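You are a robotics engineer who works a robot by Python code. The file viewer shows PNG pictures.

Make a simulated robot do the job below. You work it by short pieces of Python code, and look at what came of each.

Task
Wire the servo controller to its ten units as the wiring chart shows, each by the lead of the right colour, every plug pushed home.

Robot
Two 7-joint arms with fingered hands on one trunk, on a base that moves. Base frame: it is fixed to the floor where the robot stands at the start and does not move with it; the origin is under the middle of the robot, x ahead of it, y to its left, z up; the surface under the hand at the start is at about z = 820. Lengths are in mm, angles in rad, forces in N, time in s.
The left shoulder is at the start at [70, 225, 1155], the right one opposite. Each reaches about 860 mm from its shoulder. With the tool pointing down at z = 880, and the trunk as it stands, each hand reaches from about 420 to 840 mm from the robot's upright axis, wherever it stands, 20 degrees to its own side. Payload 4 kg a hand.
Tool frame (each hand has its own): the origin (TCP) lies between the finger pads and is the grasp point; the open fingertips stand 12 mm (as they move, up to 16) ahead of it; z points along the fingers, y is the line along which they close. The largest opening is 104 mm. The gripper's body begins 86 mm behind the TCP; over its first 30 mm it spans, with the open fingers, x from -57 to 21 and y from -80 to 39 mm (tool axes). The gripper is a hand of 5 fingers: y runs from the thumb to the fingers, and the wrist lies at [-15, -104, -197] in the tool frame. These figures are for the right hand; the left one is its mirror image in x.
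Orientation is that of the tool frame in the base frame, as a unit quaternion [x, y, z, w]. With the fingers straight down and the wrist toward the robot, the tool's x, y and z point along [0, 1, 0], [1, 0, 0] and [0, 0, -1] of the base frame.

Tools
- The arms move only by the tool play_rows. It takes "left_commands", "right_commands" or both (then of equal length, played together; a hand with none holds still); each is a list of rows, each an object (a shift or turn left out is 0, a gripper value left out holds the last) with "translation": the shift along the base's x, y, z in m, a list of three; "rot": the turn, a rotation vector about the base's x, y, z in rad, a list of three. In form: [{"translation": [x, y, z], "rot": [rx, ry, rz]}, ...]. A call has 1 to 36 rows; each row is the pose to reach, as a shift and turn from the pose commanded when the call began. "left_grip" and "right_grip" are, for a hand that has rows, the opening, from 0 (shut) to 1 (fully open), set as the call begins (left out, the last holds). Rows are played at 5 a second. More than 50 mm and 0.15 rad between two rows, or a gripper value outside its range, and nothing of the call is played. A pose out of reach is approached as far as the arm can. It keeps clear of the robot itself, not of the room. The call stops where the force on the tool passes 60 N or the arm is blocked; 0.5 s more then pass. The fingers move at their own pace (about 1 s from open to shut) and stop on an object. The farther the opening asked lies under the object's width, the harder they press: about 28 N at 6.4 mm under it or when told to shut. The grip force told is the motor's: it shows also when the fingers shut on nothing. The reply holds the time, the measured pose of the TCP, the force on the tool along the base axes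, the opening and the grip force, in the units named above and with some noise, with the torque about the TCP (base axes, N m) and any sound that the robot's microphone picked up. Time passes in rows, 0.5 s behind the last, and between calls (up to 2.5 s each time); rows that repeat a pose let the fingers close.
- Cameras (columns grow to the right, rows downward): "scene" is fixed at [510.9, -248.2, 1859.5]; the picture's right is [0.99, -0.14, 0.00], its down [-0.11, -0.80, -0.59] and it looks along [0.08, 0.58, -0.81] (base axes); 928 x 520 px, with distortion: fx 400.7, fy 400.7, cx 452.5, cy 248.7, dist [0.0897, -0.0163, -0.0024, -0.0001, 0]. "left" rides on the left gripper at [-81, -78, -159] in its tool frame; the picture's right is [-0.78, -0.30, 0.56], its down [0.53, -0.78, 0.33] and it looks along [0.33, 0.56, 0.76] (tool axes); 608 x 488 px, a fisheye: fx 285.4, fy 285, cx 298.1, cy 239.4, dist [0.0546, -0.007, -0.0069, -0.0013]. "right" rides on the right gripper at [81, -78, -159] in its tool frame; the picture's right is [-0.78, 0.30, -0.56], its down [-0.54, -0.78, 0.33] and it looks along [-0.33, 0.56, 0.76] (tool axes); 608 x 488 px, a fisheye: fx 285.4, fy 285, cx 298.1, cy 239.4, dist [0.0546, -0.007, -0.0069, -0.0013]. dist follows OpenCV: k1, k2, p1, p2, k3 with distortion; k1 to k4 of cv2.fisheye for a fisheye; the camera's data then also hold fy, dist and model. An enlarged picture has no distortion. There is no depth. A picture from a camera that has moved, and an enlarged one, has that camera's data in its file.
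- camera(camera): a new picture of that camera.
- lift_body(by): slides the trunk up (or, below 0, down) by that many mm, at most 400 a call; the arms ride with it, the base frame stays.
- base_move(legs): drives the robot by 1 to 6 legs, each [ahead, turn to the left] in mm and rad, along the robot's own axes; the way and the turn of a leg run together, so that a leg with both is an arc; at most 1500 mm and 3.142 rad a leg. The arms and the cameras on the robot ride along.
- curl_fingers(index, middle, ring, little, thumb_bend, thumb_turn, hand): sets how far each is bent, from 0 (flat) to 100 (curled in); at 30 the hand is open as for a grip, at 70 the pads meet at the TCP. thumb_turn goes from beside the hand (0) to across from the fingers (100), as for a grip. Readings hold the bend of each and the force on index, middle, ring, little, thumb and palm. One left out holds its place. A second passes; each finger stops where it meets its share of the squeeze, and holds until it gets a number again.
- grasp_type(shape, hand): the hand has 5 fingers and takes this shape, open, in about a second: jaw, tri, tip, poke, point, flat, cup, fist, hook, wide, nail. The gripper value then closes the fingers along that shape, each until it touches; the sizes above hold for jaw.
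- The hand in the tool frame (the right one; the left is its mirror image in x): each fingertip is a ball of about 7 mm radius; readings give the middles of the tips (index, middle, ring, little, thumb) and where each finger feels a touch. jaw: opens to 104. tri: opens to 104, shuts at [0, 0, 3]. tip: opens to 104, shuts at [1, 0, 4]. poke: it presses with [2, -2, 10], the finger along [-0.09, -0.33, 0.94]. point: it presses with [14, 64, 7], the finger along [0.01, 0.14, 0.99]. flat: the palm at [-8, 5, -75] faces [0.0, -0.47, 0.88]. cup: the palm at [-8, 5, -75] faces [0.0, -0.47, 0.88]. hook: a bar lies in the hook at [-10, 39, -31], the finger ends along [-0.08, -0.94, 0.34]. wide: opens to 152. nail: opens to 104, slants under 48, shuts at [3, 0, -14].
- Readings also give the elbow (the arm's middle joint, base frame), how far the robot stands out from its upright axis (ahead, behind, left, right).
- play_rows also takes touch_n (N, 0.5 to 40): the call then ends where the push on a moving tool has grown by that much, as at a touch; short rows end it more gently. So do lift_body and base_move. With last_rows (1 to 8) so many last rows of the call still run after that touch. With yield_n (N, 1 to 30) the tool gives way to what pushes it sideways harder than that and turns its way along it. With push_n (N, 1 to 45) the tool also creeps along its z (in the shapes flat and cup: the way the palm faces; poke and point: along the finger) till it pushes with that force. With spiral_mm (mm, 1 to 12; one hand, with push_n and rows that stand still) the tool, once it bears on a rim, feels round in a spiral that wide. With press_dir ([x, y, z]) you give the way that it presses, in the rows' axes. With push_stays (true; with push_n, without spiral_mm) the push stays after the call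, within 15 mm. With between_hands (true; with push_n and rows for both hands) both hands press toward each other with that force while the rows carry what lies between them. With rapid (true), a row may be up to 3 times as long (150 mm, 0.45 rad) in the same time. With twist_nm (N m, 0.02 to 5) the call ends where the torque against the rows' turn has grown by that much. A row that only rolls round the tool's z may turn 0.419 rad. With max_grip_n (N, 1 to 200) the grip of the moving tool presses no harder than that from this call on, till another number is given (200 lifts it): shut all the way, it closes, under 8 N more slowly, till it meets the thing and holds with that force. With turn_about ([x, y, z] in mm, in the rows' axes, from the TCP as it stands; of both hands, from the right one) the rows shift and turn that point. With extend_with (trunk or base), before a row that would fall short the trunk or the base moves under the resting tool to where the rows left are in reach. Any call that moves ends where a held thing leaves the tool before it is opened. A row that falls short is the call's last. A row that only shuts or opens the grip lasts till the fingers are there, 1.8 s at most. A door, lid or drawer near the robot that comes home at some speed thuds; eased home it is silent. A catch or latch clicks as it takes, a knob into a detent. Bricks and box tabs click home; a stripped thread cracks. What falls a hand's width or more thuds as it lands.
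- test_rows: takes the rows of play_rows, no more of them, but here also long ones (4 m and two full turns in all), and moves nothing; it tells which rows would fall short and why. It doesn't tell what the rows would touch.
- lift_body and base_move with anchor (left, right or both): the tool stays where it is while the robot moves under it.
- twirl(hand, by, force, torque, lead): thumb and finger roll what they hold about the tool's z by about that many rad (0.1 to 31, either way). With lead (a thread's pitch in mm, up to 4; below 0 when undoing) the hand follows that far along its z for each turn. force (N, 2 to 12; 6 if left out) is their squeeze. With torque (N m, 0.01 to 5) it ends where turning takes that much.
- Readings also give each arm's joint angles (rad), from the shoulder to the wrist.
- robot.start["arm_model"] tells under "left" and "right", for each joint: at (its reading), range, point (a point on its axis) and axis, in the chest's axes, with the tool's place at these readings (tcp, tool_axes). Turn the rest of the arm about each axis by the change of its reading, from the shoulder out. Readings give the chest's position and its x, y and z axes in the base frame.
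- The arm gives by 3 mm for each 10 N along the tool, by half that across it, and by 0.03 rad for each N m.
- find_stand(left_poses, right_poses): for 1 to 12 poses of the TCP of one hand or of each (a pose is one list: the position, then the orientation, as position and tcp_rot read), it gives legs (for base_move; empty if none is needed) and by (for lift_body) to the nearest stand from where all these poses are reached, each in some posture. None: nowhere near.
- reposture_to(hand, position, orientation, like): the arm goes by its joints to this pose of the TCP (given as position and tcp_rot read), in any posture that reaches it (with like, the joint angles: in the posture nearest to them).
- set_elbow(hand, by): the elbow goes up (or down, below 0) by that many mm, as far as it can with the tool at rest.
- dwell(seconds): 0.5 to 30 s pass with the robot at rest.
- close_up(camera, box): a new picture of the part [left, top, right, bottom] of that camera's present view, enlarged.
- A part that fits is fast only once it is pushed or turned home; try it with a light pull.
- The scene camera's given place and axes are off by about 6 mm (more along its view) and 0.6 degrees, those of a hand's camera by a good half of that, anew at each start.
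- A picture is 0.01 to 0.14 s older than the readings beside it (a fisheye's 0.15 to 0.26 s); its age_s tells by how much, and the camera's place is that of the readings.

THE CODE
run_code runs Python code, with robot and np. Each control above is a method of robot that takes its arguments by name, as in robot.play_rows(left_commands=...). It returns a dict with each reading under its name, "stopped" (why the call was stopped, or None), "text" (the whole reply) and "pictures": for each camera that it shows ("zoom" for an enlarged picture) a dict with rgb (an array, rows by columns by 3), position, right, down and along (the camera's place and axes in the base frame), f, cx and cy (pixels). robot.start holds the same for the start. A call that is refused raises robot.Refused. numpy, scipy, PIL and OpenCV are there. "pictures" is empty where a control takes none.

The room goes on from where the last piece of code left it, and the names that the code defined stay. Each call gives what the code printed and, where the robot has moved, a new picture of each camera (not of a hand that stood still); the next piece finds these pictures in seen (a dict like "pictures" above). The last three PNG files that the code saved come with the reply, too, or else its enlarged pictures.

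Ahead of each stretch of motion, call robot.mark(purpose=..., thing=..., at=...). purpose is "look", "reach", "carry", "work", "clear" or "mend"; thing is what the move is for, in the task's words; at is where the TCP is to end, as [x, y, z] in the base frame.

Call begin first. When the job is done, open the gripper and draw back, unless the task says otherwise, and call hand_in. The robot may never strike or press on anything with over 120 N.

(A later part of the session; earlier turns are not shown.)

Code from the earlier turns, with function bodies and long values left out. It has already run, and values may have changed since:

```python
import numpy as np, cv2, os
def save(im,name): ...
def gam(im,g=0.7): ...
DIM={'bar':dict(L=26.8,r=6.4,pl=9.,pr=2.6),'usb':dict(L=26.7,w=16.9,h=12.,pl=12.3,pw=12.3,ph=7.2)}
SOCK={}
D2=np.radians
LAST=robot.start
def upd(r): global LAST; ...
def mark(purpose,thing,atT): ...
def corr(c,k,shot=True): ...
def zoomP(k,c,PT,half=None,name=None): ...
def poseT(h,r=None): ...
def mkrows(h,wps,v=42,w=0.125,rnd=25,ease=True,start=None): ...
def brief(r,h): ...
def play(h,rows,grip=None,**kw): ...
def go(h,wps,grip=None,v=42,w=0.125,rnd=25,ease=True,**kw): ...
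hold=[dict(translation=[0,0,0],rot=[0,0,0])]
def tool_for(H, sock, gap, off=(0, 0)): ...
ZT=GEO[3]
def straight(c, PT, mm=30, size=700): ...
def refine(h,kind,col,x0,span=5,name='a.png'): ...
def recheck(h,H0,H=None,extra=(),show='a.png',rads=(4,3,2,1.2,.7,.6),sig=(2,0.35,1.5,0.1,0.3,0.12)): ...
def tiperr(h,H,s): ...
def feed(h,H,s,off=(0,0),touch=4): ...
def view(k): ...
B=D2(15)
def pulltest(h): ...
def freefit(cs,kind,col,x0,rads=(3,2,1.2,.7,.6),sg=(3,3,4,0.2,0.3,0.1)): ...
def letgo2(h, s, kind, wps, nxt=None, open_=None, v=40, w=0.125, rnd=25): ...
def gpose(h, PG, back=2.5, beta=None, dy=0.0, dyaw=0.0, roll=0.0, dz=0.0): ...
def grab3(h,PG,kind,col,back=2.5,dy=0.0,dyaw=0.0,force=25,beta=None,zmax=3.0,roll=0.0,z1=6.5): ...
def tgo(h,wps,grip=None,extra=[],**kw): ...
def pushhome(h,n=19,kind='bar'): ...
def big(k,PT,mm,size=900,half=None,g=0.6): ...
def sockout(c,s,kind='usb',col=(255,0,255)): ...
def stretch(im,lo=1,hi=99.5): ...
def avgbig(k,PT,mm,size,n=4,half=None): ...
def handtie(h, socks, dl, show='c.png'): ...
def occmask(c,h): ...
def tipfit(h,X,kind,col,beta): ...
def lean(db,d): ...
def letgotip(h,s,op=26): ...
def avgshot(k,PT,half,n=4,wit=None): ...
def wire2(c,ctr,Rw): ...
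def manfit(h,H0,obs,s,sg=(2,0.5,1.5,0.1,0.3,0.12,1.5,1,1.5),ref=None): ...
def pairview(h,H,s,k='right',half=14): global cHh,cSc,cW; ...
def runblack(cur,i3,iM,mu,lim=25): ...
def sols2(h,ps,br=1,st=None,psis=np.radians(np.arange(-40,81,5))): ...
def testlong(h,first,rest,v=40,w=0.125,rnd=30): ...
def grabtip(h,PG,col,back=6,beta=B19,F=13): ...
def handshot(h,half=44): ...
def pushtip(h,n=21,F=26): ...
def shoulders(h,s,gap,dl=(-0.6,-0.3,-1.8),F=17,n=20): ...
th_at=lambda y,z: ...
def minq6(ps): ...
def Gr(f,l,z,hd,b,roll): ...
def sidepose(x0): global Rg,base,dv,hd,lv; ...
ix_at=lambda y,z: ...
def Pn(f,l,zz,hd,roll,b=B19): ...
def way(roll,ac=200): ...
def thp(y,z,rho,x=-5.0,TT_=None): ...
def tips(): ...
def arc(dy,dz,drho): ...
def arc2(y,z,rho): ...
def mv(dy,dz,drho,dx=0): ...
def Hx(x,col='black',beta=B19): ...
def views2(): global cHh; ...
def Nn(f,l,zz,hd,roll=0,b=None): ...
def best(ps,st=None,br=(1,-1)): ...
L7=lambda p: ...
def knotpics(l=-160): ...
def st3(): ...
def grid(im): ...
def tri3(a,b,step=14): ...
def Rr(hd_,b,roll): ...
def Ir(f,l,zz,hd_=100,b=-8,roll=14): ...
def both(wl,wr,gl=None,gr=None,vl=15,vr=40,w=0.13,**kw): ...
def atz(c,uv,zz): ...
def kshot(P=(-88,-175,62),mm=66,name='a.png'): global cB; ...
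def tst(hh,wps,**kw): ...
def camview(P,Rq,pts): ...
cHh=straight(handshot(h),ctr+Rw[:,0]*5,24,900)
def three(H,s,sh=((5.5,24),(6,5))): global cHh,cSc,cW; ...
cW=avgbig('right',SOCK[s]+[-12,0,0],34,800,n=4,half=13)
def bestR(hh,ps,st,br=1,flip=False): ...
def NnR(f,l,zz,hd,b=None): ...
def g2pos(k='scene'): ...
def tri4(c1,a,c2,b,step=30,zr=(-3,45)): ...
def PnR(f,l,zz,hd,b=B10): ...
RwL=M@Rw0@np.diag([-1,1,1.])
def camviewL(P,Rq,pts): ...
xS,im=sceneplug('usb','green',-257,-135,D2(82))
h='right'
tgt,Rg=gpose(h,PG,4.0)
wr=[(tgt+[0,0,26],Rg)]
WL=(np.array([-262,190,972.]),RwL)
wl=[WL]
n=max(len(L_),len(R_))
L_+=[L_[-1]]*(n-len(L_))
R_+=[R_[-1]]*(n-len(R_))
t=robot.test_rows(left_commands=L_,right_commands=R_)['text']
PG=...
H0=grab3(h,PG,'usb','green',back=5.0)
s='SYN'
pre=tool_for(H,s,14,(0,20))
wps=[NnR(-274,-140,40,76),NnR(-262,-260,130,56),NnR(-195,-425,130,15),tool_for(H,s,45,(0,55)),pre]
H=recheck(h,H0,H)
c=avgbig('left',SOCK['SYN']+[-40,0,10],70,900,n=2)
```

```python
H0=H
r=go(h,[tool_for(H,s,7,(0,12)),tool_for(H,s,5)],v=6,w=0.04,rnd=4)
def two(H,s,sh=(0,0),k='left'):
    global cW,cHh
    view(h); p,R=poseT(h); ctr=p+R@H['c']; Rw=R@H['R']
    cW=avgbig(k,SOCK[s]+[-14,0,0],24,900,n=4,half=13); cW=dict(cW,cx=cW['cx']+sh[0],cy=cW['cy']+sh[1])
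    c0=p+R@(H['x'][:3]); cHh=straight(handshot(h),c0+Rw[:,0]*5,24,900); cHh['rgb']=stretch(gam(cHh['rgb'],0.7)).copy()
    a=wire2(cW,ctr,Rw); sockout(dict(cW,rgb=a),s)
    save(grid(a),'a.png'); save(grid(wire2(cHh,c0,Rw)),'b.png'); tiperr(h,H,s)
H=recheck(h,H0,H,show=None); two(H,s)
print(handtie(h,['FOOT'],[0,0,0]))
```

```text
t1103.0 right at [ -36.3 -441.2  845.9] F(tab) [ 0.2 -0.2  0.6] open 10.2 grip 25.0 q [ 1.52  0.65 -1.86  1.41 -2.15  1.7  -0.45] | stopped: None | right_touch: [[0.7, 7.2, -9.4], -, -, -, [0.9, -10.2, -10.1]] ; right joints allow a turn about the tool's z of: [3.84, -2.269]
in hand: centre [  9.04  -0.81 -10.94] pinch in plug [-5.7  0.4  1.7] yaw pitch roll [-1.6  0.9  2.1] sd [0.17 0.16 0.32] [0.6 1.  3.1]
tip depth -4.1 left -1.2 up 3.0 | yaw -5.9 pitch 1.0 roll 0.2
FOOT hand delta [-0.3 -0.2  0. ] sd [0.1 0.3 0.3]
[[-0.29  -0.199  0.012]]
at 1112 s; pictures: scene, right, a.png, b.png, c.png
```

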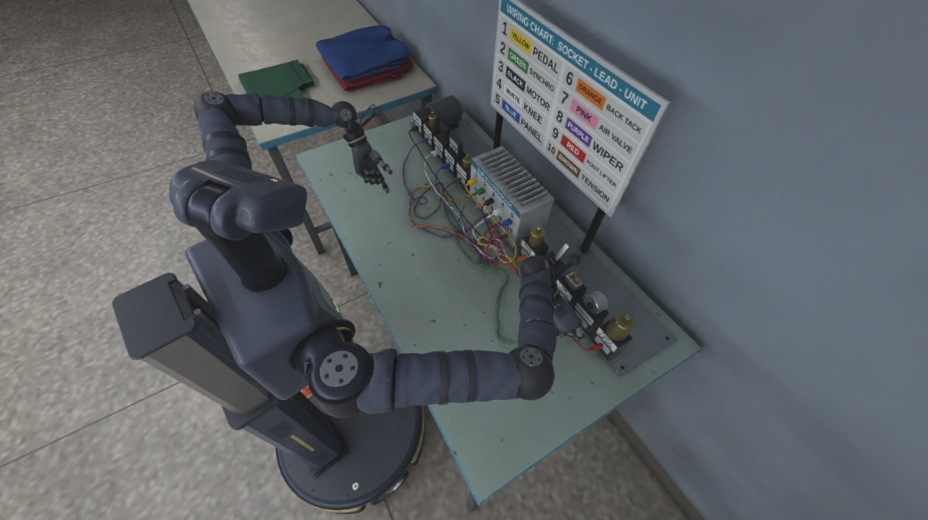

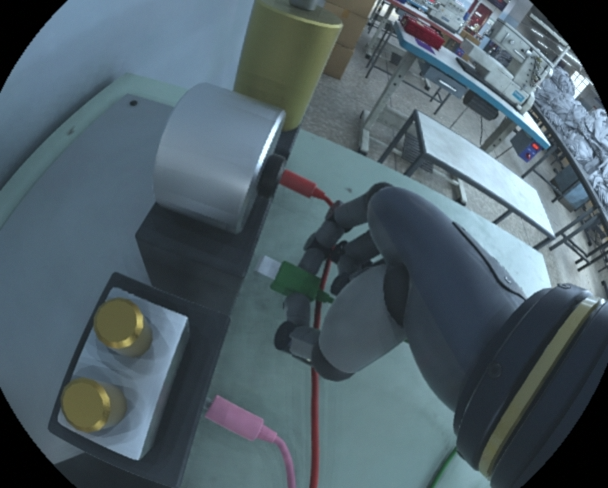

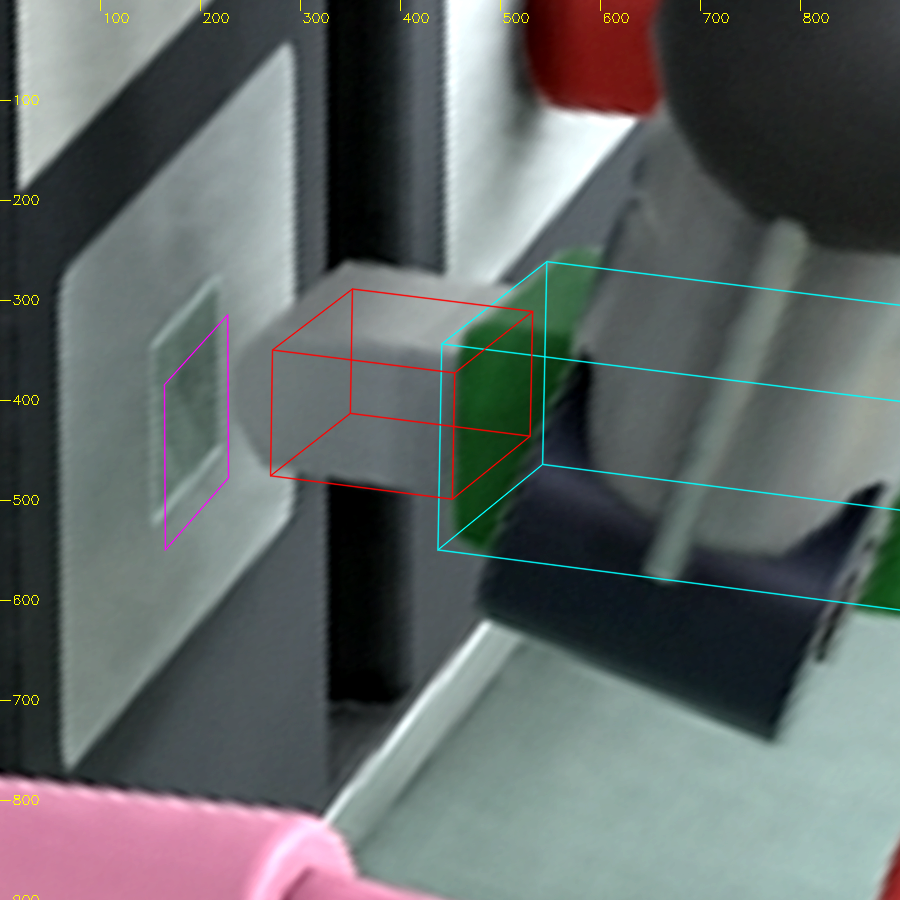

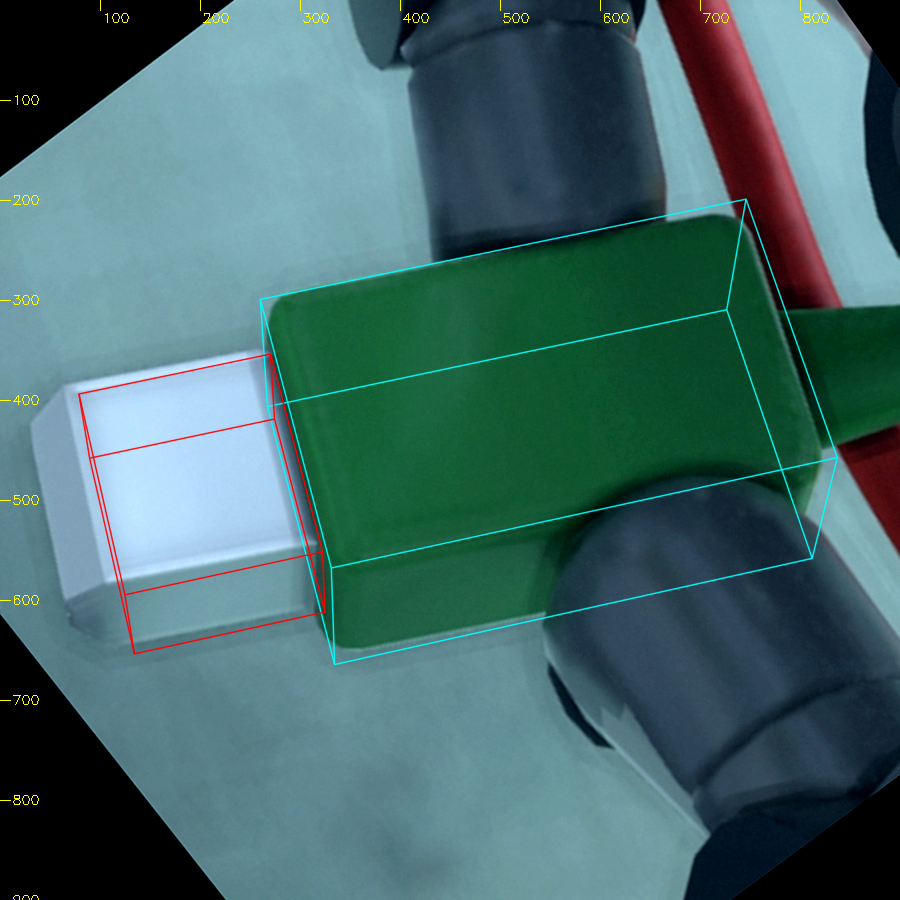

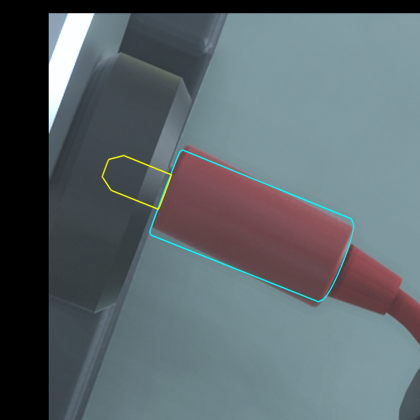

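```python
cW2=dict(cW,cx=cW['cx']-10.5,cy=cW['cy']-31.5)
obs=[(cHh,{'b:RT':[(320,289),(700,215)],'b:LB':[(380,647),(530,617)],'b:Bt':[(762,270),(795,370)],'s:RT':[(90,381),(240,351)],'s:LT':[(130,577),(290,544)],'s:LB':[(150,638),(290,611)]}),
     (cW2,{'s:RT':[(360,262),(440,272)],'s:LT':[(290,324),(440,340)],'s:LB':[(330,480),(440,492)],'b:Fl':[(458,380),(457,500)],'b:RT':[(565,247),(595,250)]})]
H1=manfit(h,H,obs,s,ref=np.r_[H['x'][:6],-0.3,-0.2,0],sg=(2,0.5,1.5,0.1,0.3,0.12,1.5,0.5,1.5))
print(handtie(h,['FOOT'],H1['delta']))
```

```text
in hand [  8.9  -0.5 -10.4] ypr [-3.  -0.1  1.8] delta [-1.2 -0.1 -0.7] res [-0.3  0.1 -0.1  0.   0.  -0.  -0.1  0.1  0.2  0.3 -0.1 -0.   0.2  0.3  0.3  0.7 -0.9 -0.7 -0.1  0.1 -0.   0. ]
tip depth -5.4 left -2.2 up 2.2 | yaw -7.3 pitch 2.1 roll -0.1
FOOT hand delta [-0.3 -0.9 -0.7] sd [0.1 0.3 0.3]
[[-0.319 -0.873 -0.656]]
at 1115 s; pictures: a.png, c.png
```

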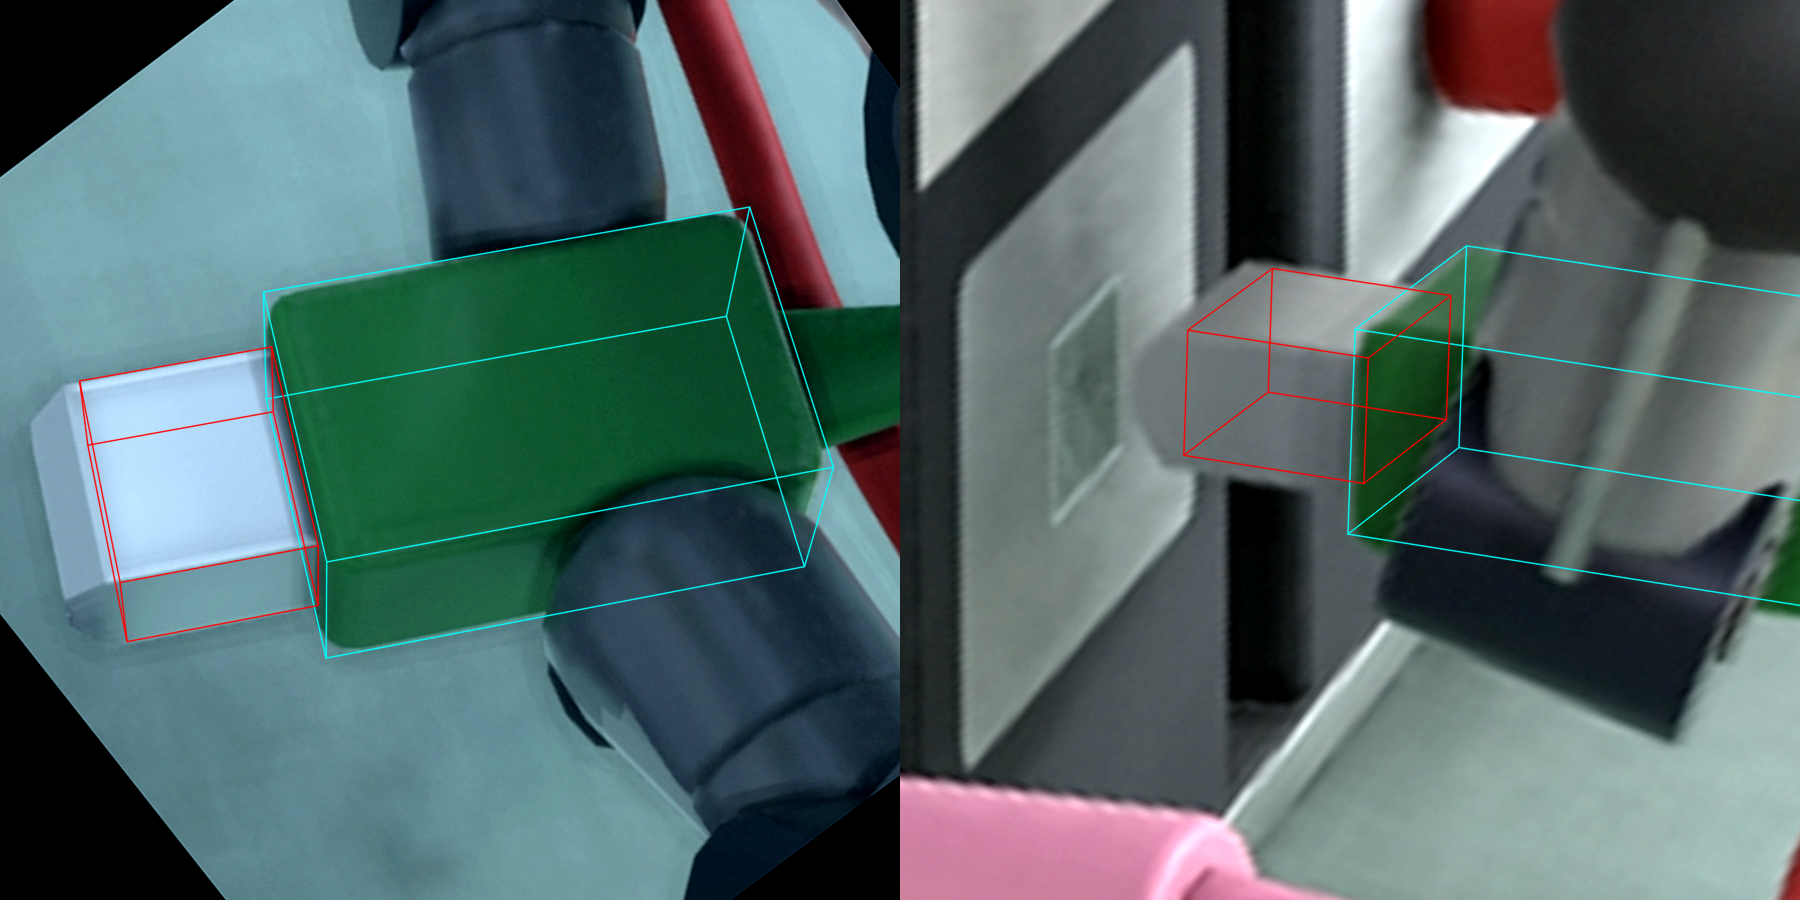

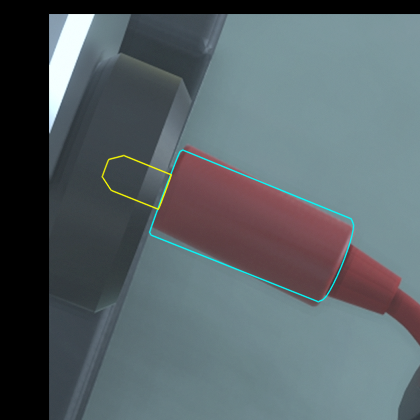

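```python
p,R=poseT(h); x=H1['x'].copy(); x[4]+=D2(1.0); H=Hx(x,'green',B); H['delta']=np.array([-1.0,-0.4,-0.6]); H['c']=x[:3]+R.T@H['delta']; H0=H; tiperr(h,H,s)
r=go(h,[tool_for(H,s,3)],v=4,w=0.035)
two(H,s,sh=(-10.5,-31.5))
```

```text
tip depth -5.2 left -2.5 up 1.9 | yaw -7.3 pitch 1.1 roll -0.1
t1118.5 right at [ -35.7 -443.3  845.2] F(tab) [-0.2  0.6  0.1] open 10.1 grip 24.8 q [ 1.53  0.69 -1.88  1.47 -2.18  1.63 -0.55] | stopped: None | right_touch: [[1.9, 7.3, -9.0], -, -, -, [2.0, -9.3, -10.4]] ; right joints allow a turn about the tool's z of: [4.014, -2.094]
tip depth -3.4 left -0.5 up 0.2 | yaw 0.1 pitch -0.1 roll -0.1
at 1124 s; pictures: scene, right, a.png, b.png
```

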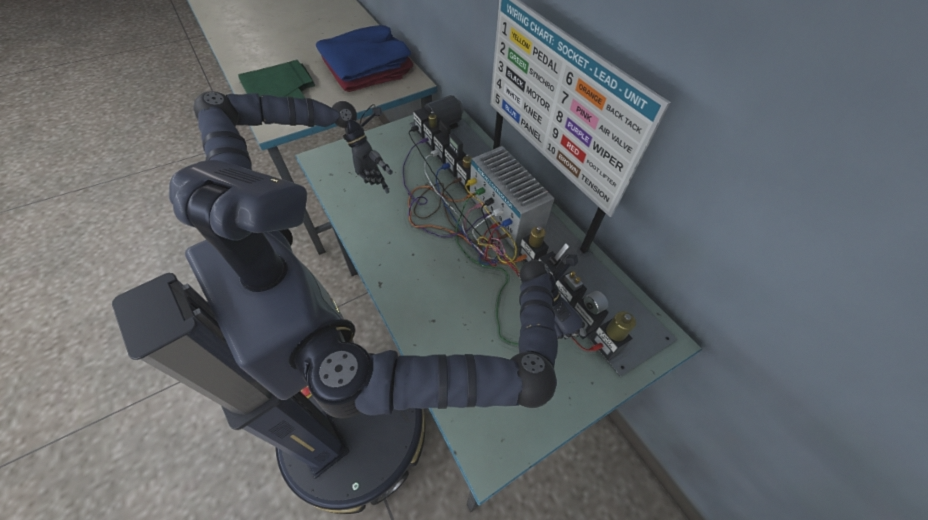

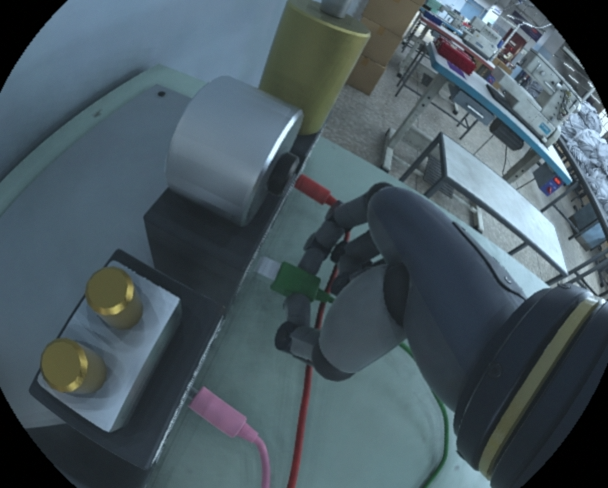

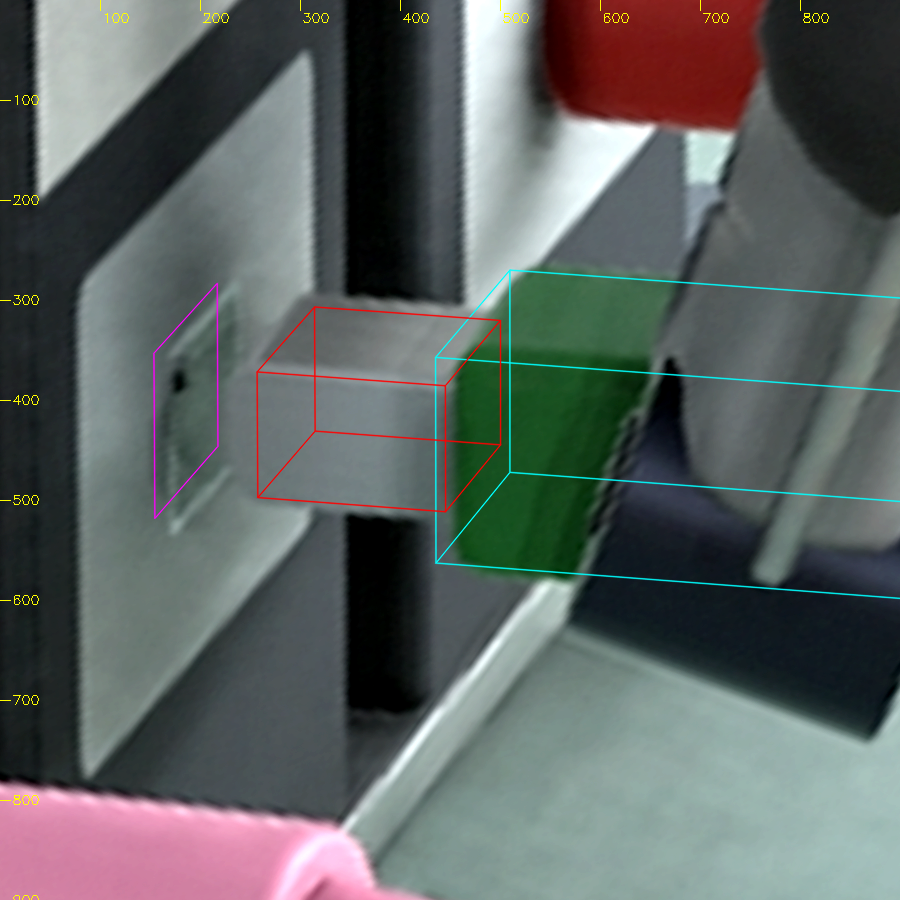

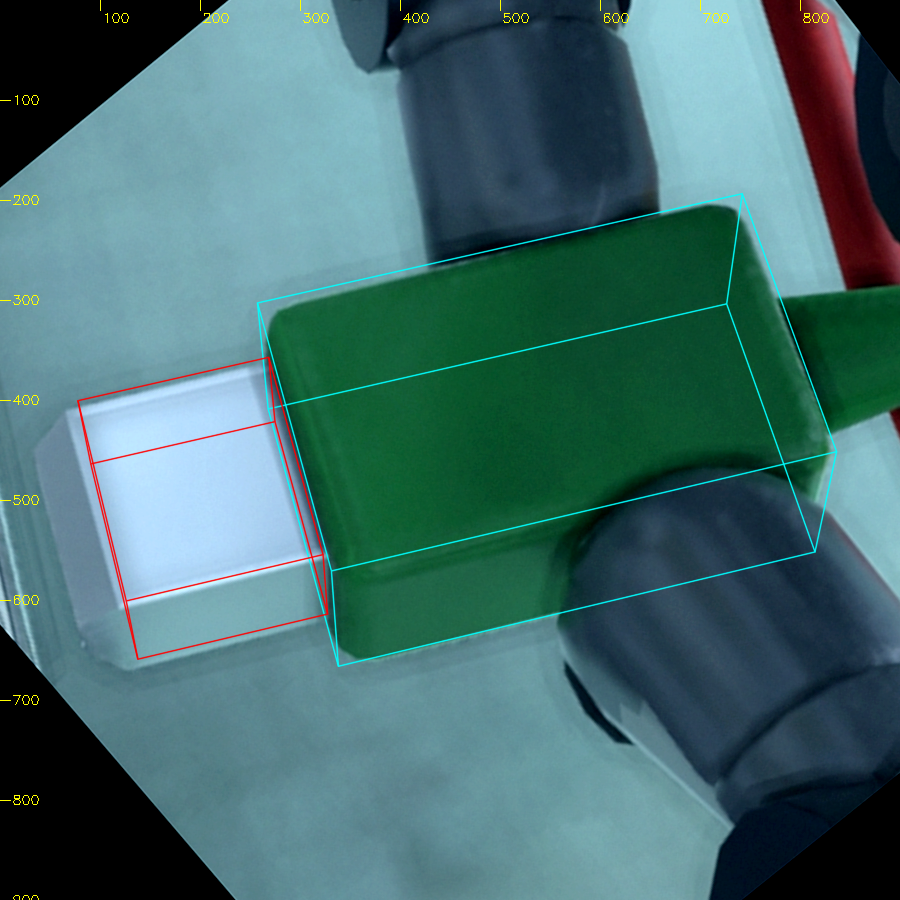

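```python
mark('work','green plug into SYNCHRO',tool_for(H,s,-12.3)[0])
e=feed(h,H,s,off=(-0.6,-0.6),touch=3)
two(H,s,sh=(0,-26))
```

```text
t1126.8 right at [ -29.3 -444.9  843.9] F(tab) [-0.7 -0.8  0.6] open 10.1 grip 25.2 q [ 1.53  0.68 -1.88  1.44 -2.18  1.61 -0.56] | stopped: stopped in row 6 (right hand): the force on the tool changed by as much as was asked; the commanded pose now lies on the row's line, as far along as the tool got | right_touch: [[2.3, 7.1, -9.7], -, -, -, [2.2, -10.6, -9.9]] ; right joints allow a turn about the tool's z of: [4.014, -2.094] ; stopped in row 6 (right hand): the force on the tool changed by as much as was asked; the commanded pose now lies on the row's line, as far along as the tool got
tip depth 2.3 left -1.9 up -0.7 | yaw 0.1 pitch 0.2 roll 0.3
tip depth 2.2 left -1.6 up -0.7 | yaw -0.1 pitch 0.2 roll 0.3
at 1133 s; pictures: scene, right, a.png, b.png
```

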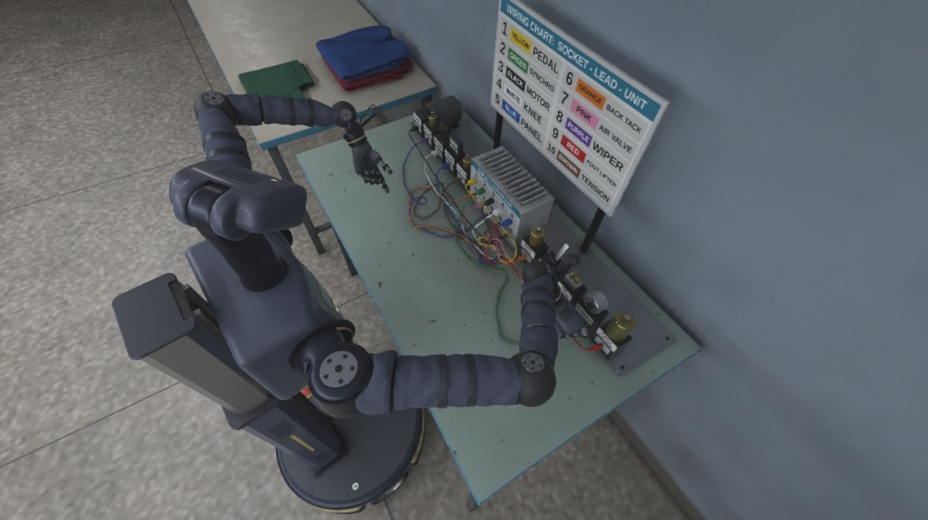

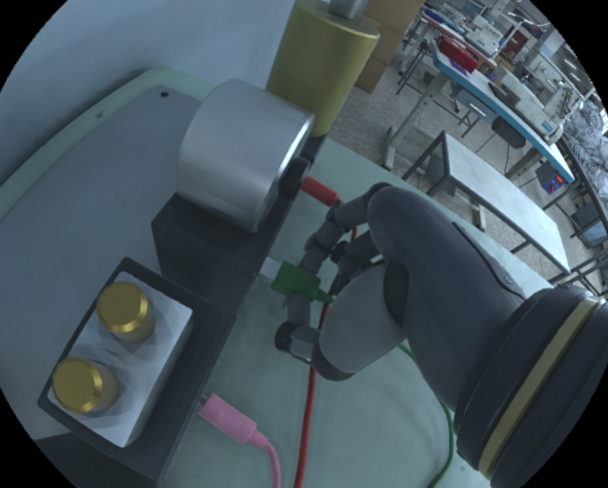

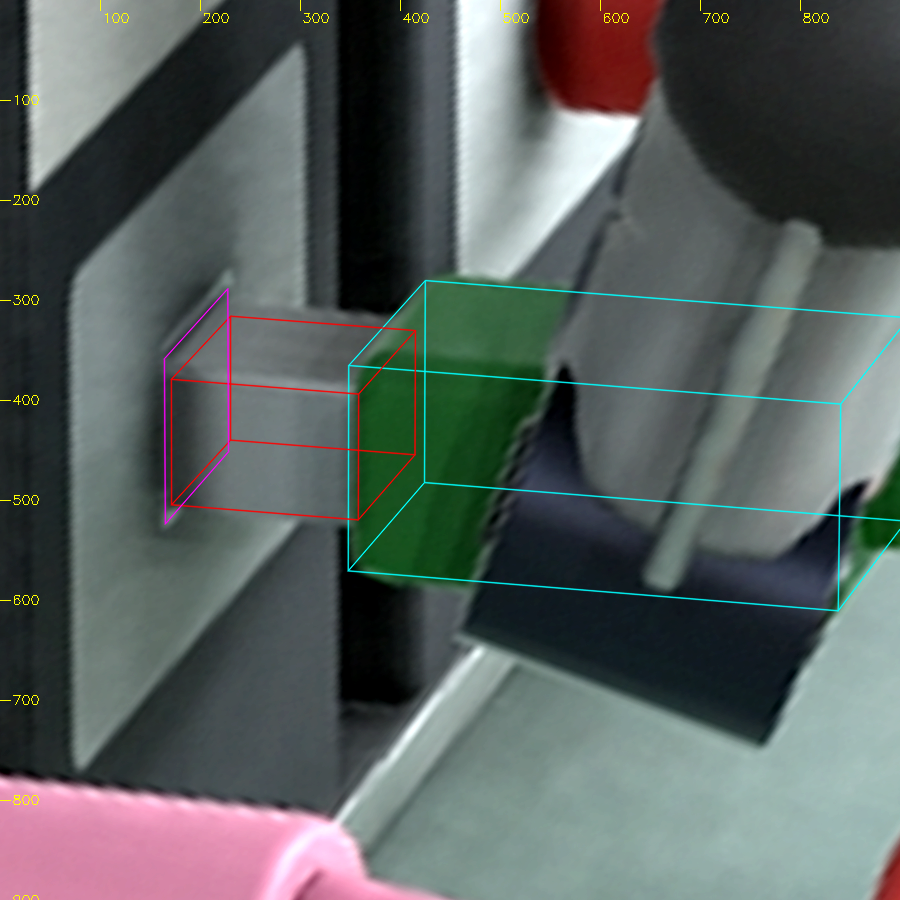

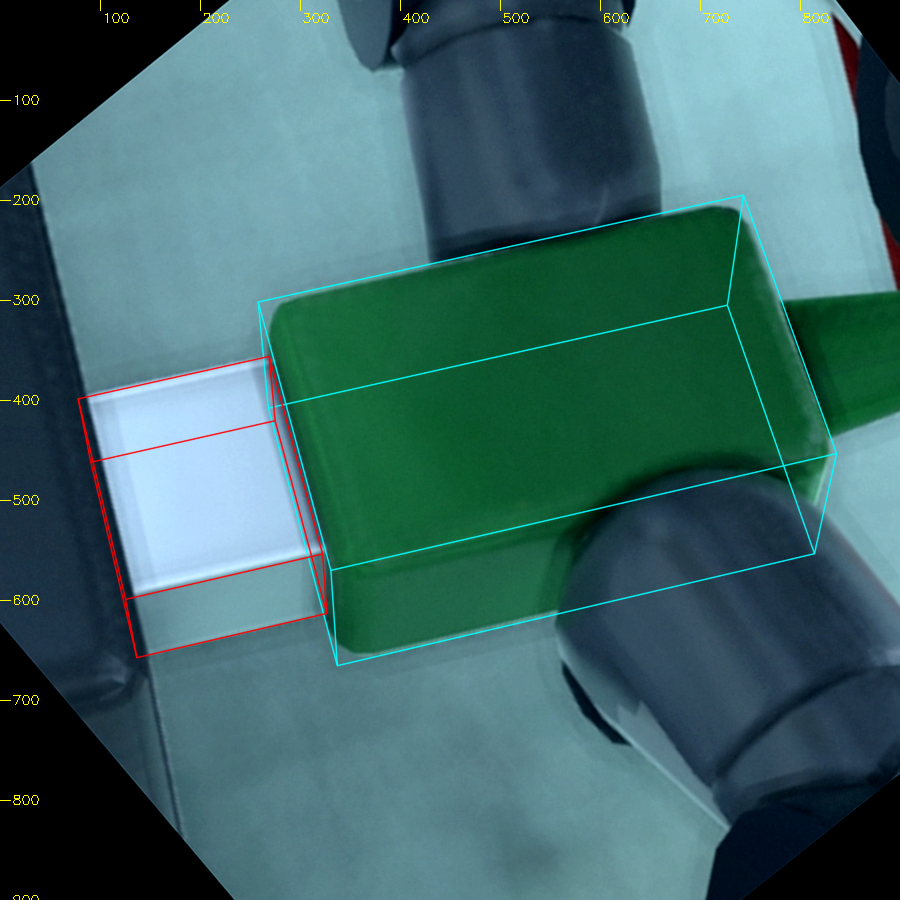

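```python
print(tst('right',[(poseT(h)[0]+[24,0,0],poseT(h)[1])]))
sn,d=pushhome(h,n=21,kind='usb')
cW=avgbig('left',SOCK[s]+[-14,0,0],30,900,n=2,half=15); save(cW['rgb'],'a.png')
```

```text
OK
t1137.6 right at [ -14.2 -444.3  845.7] F(tab) [-15.2  -1.2   0.3] open 10.7 grip 25.0 q [ 1.52  0.64 -1.87  1.35 -2.18  1.59 -0.6 ] | stopped: None | left_mean force: [-0.09, 0.08, -0.13] ; right_mean force: [-12.36, -7.53, 0.56] ; right_touch: [[0.9, 7.4, -8.6], -, -, -, [1.2, -9.6, -11.4]] ; right joints allow a turn about the tool's z of: [2.094, -2.094] ; heard: snap
push: went [15.3  0.2  1.8] snap True
at 1140 s; pictures: scene, right, a.png
```

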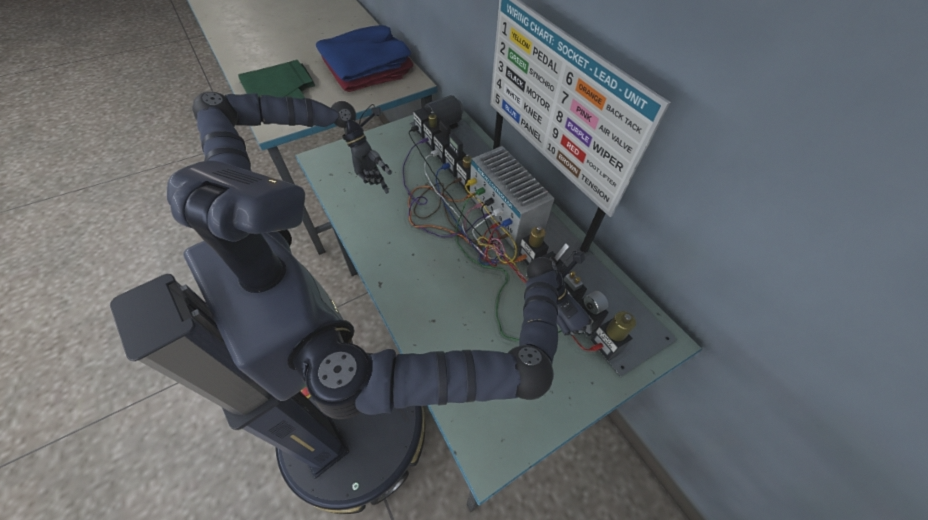

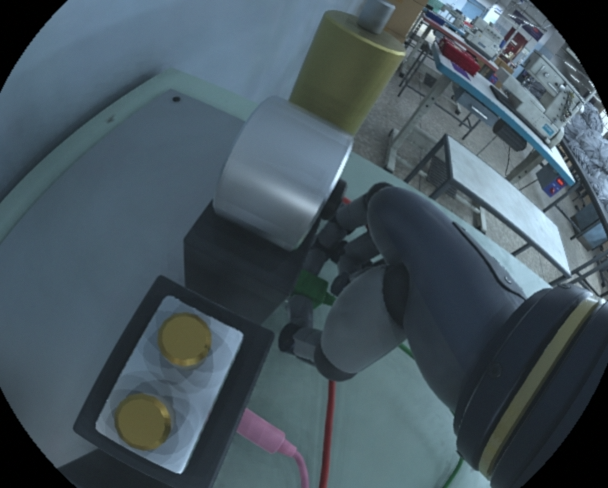

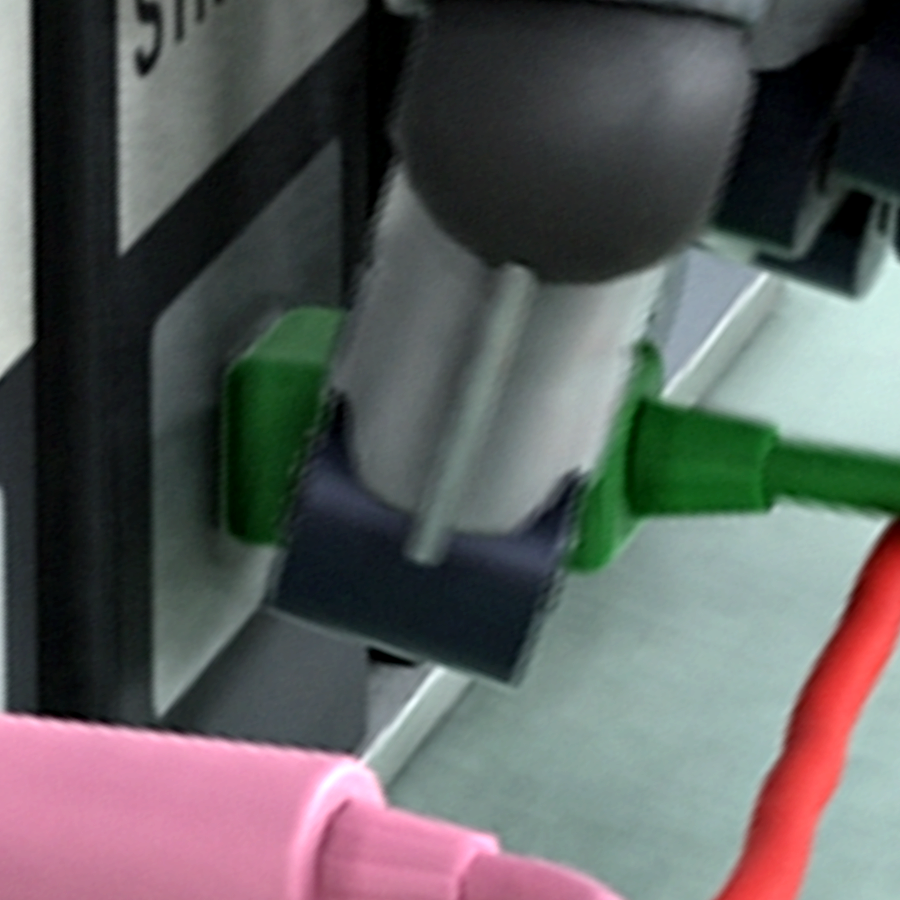

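```python
d=pulltest(h)
cW=avgbig('left',SOCK[s]+[-14,0,0],30,600,n=2,half=15); im0=cW['rgb']
preA=NnR(-27,-357,38+34,-6)
wps=[NnR(-46,-410,84,-3),preA]
r=letgo2(h,s,'usb',wps,nxt=('mend','pink plug in AIR VALVE: press it home again',NnR(-22,-358,38,-6)[0]),open_=24,v=22,w=0.06)
cW=avgbig('left',SOCK[s]+[-14,0,0],30,600,n=2,half=15); save(np.hstack([im0,cW['rgb']]),'a.png')
cW=avgbig('left',SOCK['AIR']+[-18,0,0],36,800,n=2,half=20); cB=big('right',SOCK['AIR']+[-18,0,0],36,800); save(np.hstack([cW['rgb'],stretch(cB['rgb'])]),'b.png')
```

```text
t1143.1 right at [ -17.2 -442.7  844.4] F(tab) [ 3.3 -2.2 -1.8] open 10.1 grip 24.5 q [ 1.52  0.66 -1.87  1.38 -2.18  1.6  -0.59] | stopped: None | left_mean force: [0.0, 0.07, -0.06] ; right_mean force: [0.58, -1.61, -0.53] ; right_touch: [[4.5, 6.7, -10.5], -, -, -, [5.5, -10.2, -11.5]] ; right joints allow a turn about the tool's z of: [4.014, -2.094]
pull: went [-3.   1.6 -1.3]
t1148.7 right at [ -50.4 -442.7  889.2] F(tab) [-0.6  0.   0. ] open 24.2 grip 0.2 q [ 1.61  0.75 -1.85  1.58 -2.15  1.72 -0.55] | stopped: None | right joints allow a turn about the tool's z of: [4.014, -2.094]
t1150.8 right at [ -25.3 -357.7  875.3] F(tab) [-0.6  0.6  0.4] open 24.2 grip 0.1 q [ 1.54  0.45 -1.79  1.26 -2.05  1.8  -0.44] | stopped: None | right joints allow a turn about the tool's z of: [3.84, -2.443]
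at 1156 s; pictures: scene, right, a.png, b.png
```

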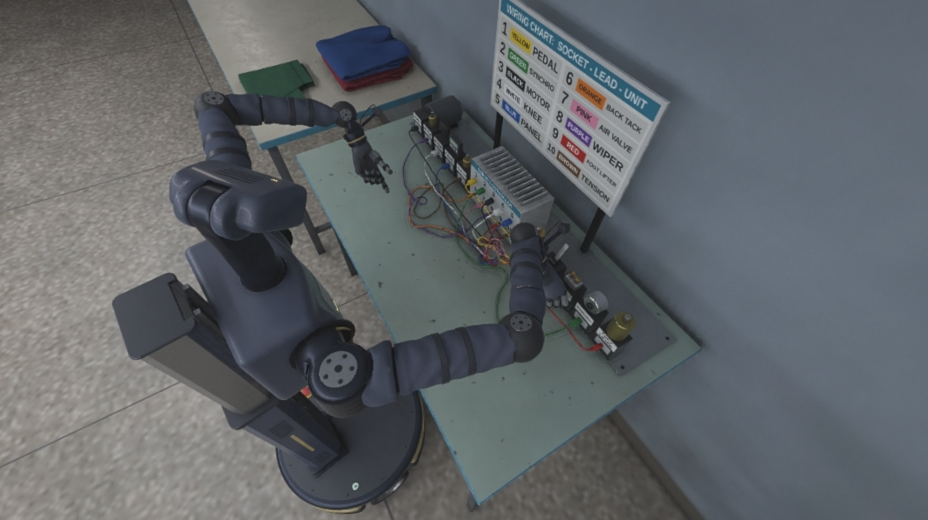

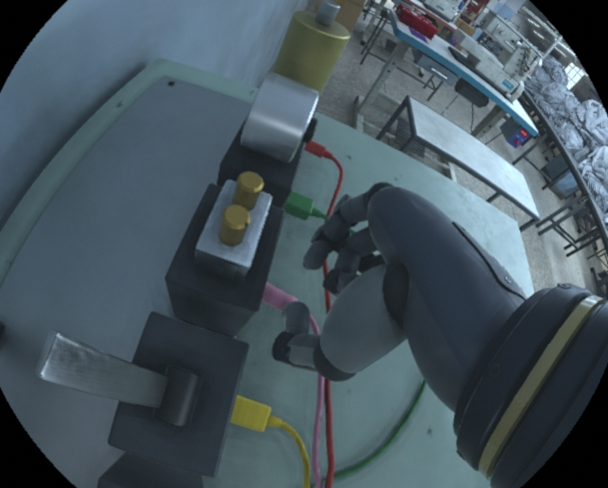

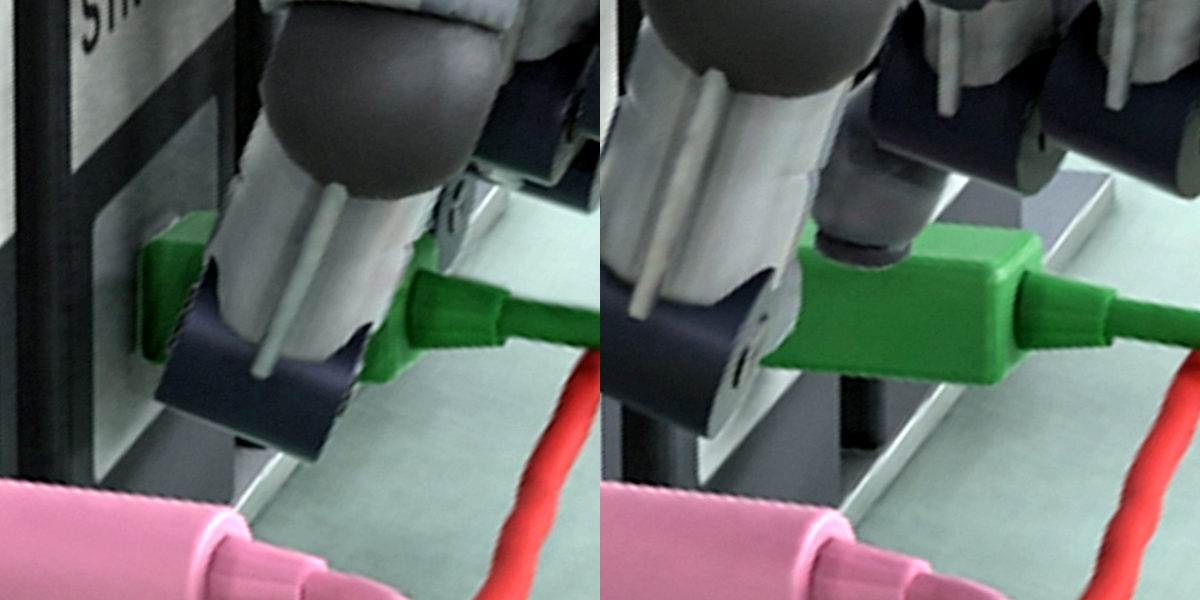

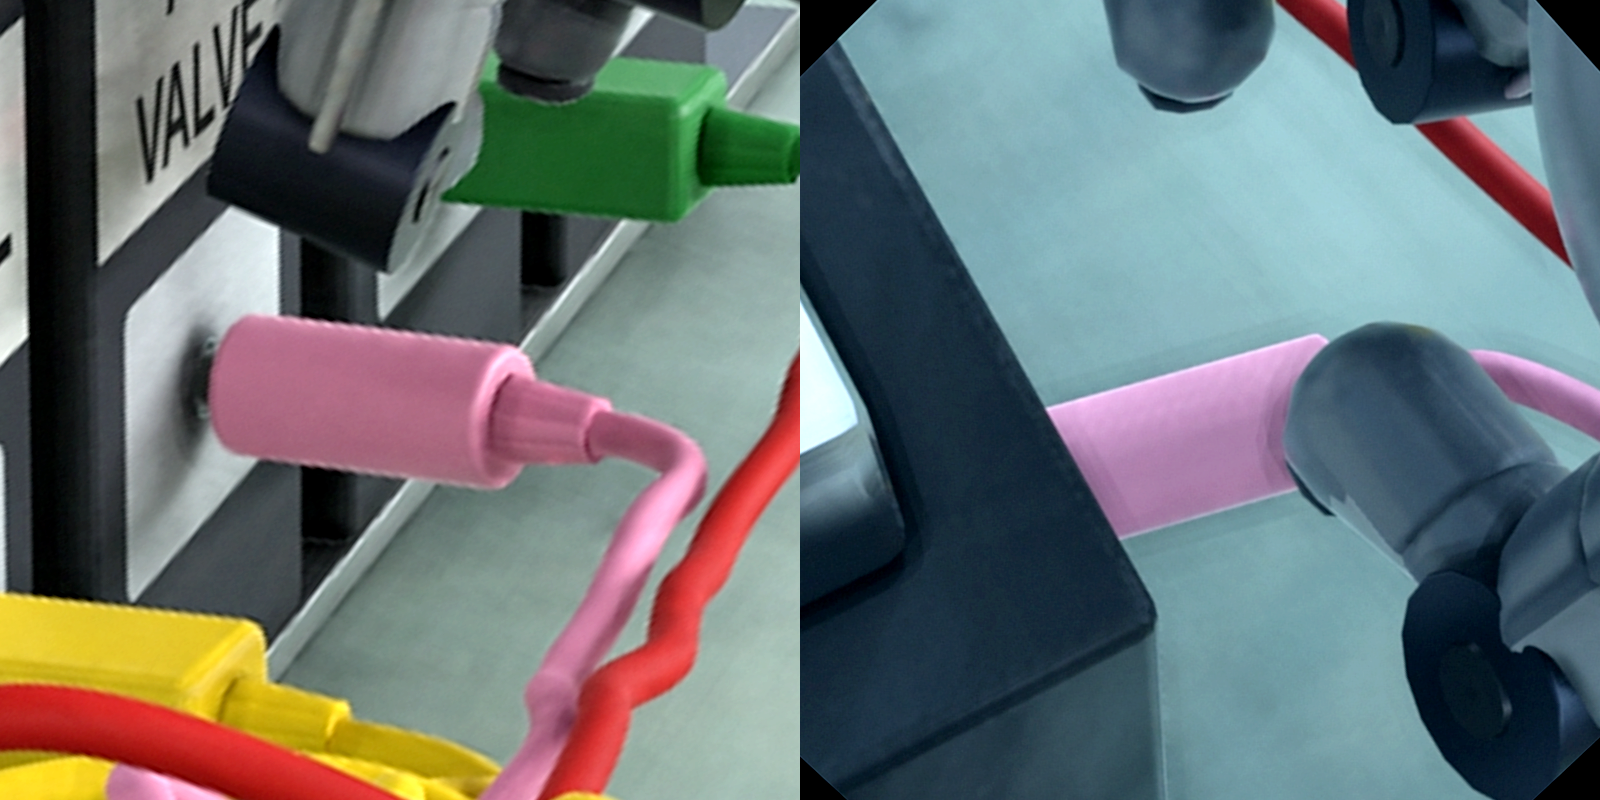

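```python
print(DIM)
cb=corr(zoomP(h,view(h),SOCK['AIR']+[-18,0,0],44),h); cb['occ']=occmask(cb,h)
cw=corr(zoomP('left',view('left'),SOCK['AIR']+[-18,0,0],20),'left')
x0=np.r_[SOCK['AIR']+[-3-DIM['bar']['L']/2,2.5,-0.5],D2(-7),D2(-3),0]
xa,ims=freefit([cb,cw],'bar','pink',x0,sg=(2,2,1.5,0.1,0.08,0.1)); save(np.hstack(ims),'a.png'); print(SOCK['AIR'])
print(LAST['right_fingertips'])
```

```text
{'bar': {'L': 26.8, 'r': 6.4, 'pl': 9.0, 'pr': 2.6}, 'usb': {'L': 26.7, 'w': 16.9, 'h': 12.0, 'pl': 12.3, 'pw': 12.3, 'ph': 7.2}}
[ -17.6 -356.3  857.8] [-12.9   2.3  -0. ] sd [0.1 0.  0. ] [0.3 0.3 0.1]
[  -0.926 -360.406  856.57 ]
[[2.2, 19.6, -14.3], [-8.4, -3.8, -47.6], [-25.2, -6.9, -55.0], [-36.2, -8.3, -62.0], [3.5, -20.4, -15.4]]
at 1159 s; pictures: a.png
```

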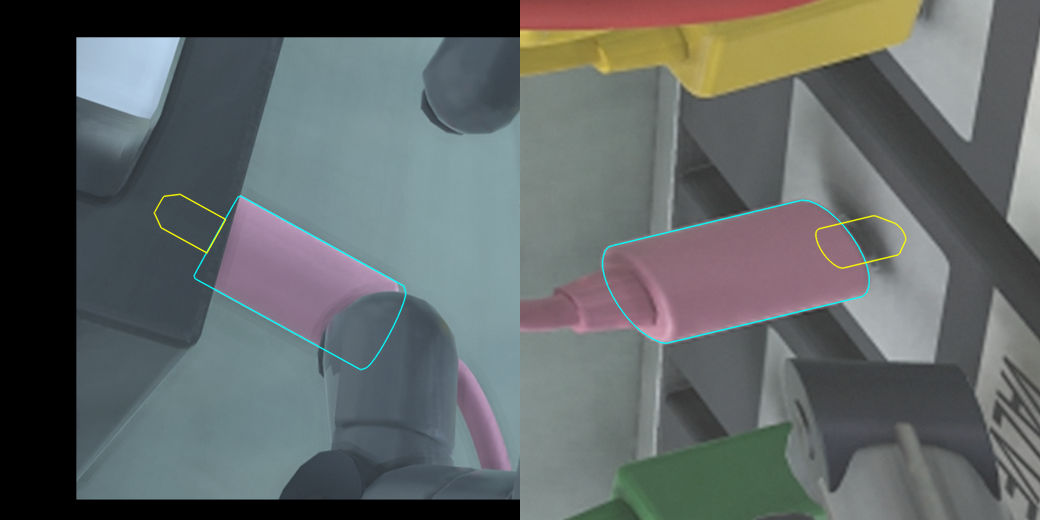

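```python
s='AIR'
tp=np.array(LAST[h+'_fingertips']); ym=(tp[0][1]+tp[4][1])/2
g=NnR(-24,-354.6,856.5+1.5-ZT,-10)
r=go(h,[(g[0]+[0,0,14],g[1]),g],v=7,w=0.04,rnd=4,touch_n=4)
r=play(h,hold*4,grip=0.0,max_grip_n=25); print(r[h+'_fingertips'][0],r[h+'_fingertips'][4],r[h+'_finger forces'])
cW=avgbig('left',SOCK['AIR']+[-18,0,0],36,800,n=2,half=20); cB=big('right',SOCK['AIR']+[-22,0,0],36,800); save(np.hstack([cW['rgb'],stretch(cB['rgb'])]),'b.png')
```

```text
t1163.3 right at [ -26.  -354.4  843.7] F(tab) [-0.8 -0.1 -0.1] open 24.2 grip 0.1 q [ 1.48  0.39 -1.8   1.17 -2.05  1.78 -0.39] | stopped: None | right joints allow a turn about the tool's z of: [3.665, -2.443]
t1165.5 right at [ -25.9 -354.1  843.3] F(tab) [-1.9 -1.6  0. ] open 6.4 grip 25.2 q [ 1.48  0.39 -1.8   1.17 -2.05  1.78 -0.39] | stopped: None | left_mean force: [0.02, 0.07, 0.18] ; right_mean force: [-0.25, -0.7, -0.15] ; right_touch: [[4.2, 5.3, -13.9], -, -, -, [2.6, -5.8, -15.8]] ; right joints allow a turn about the tool's z of: [3.665, -2.443]
[2.7, 10.0, -13.8] [3.3, -11.1, -16.0] [22.8, 0.1, 0.0, 0.0, 21.5, 0.0]
at 1169 s; pictures: scene, right, b.png
```

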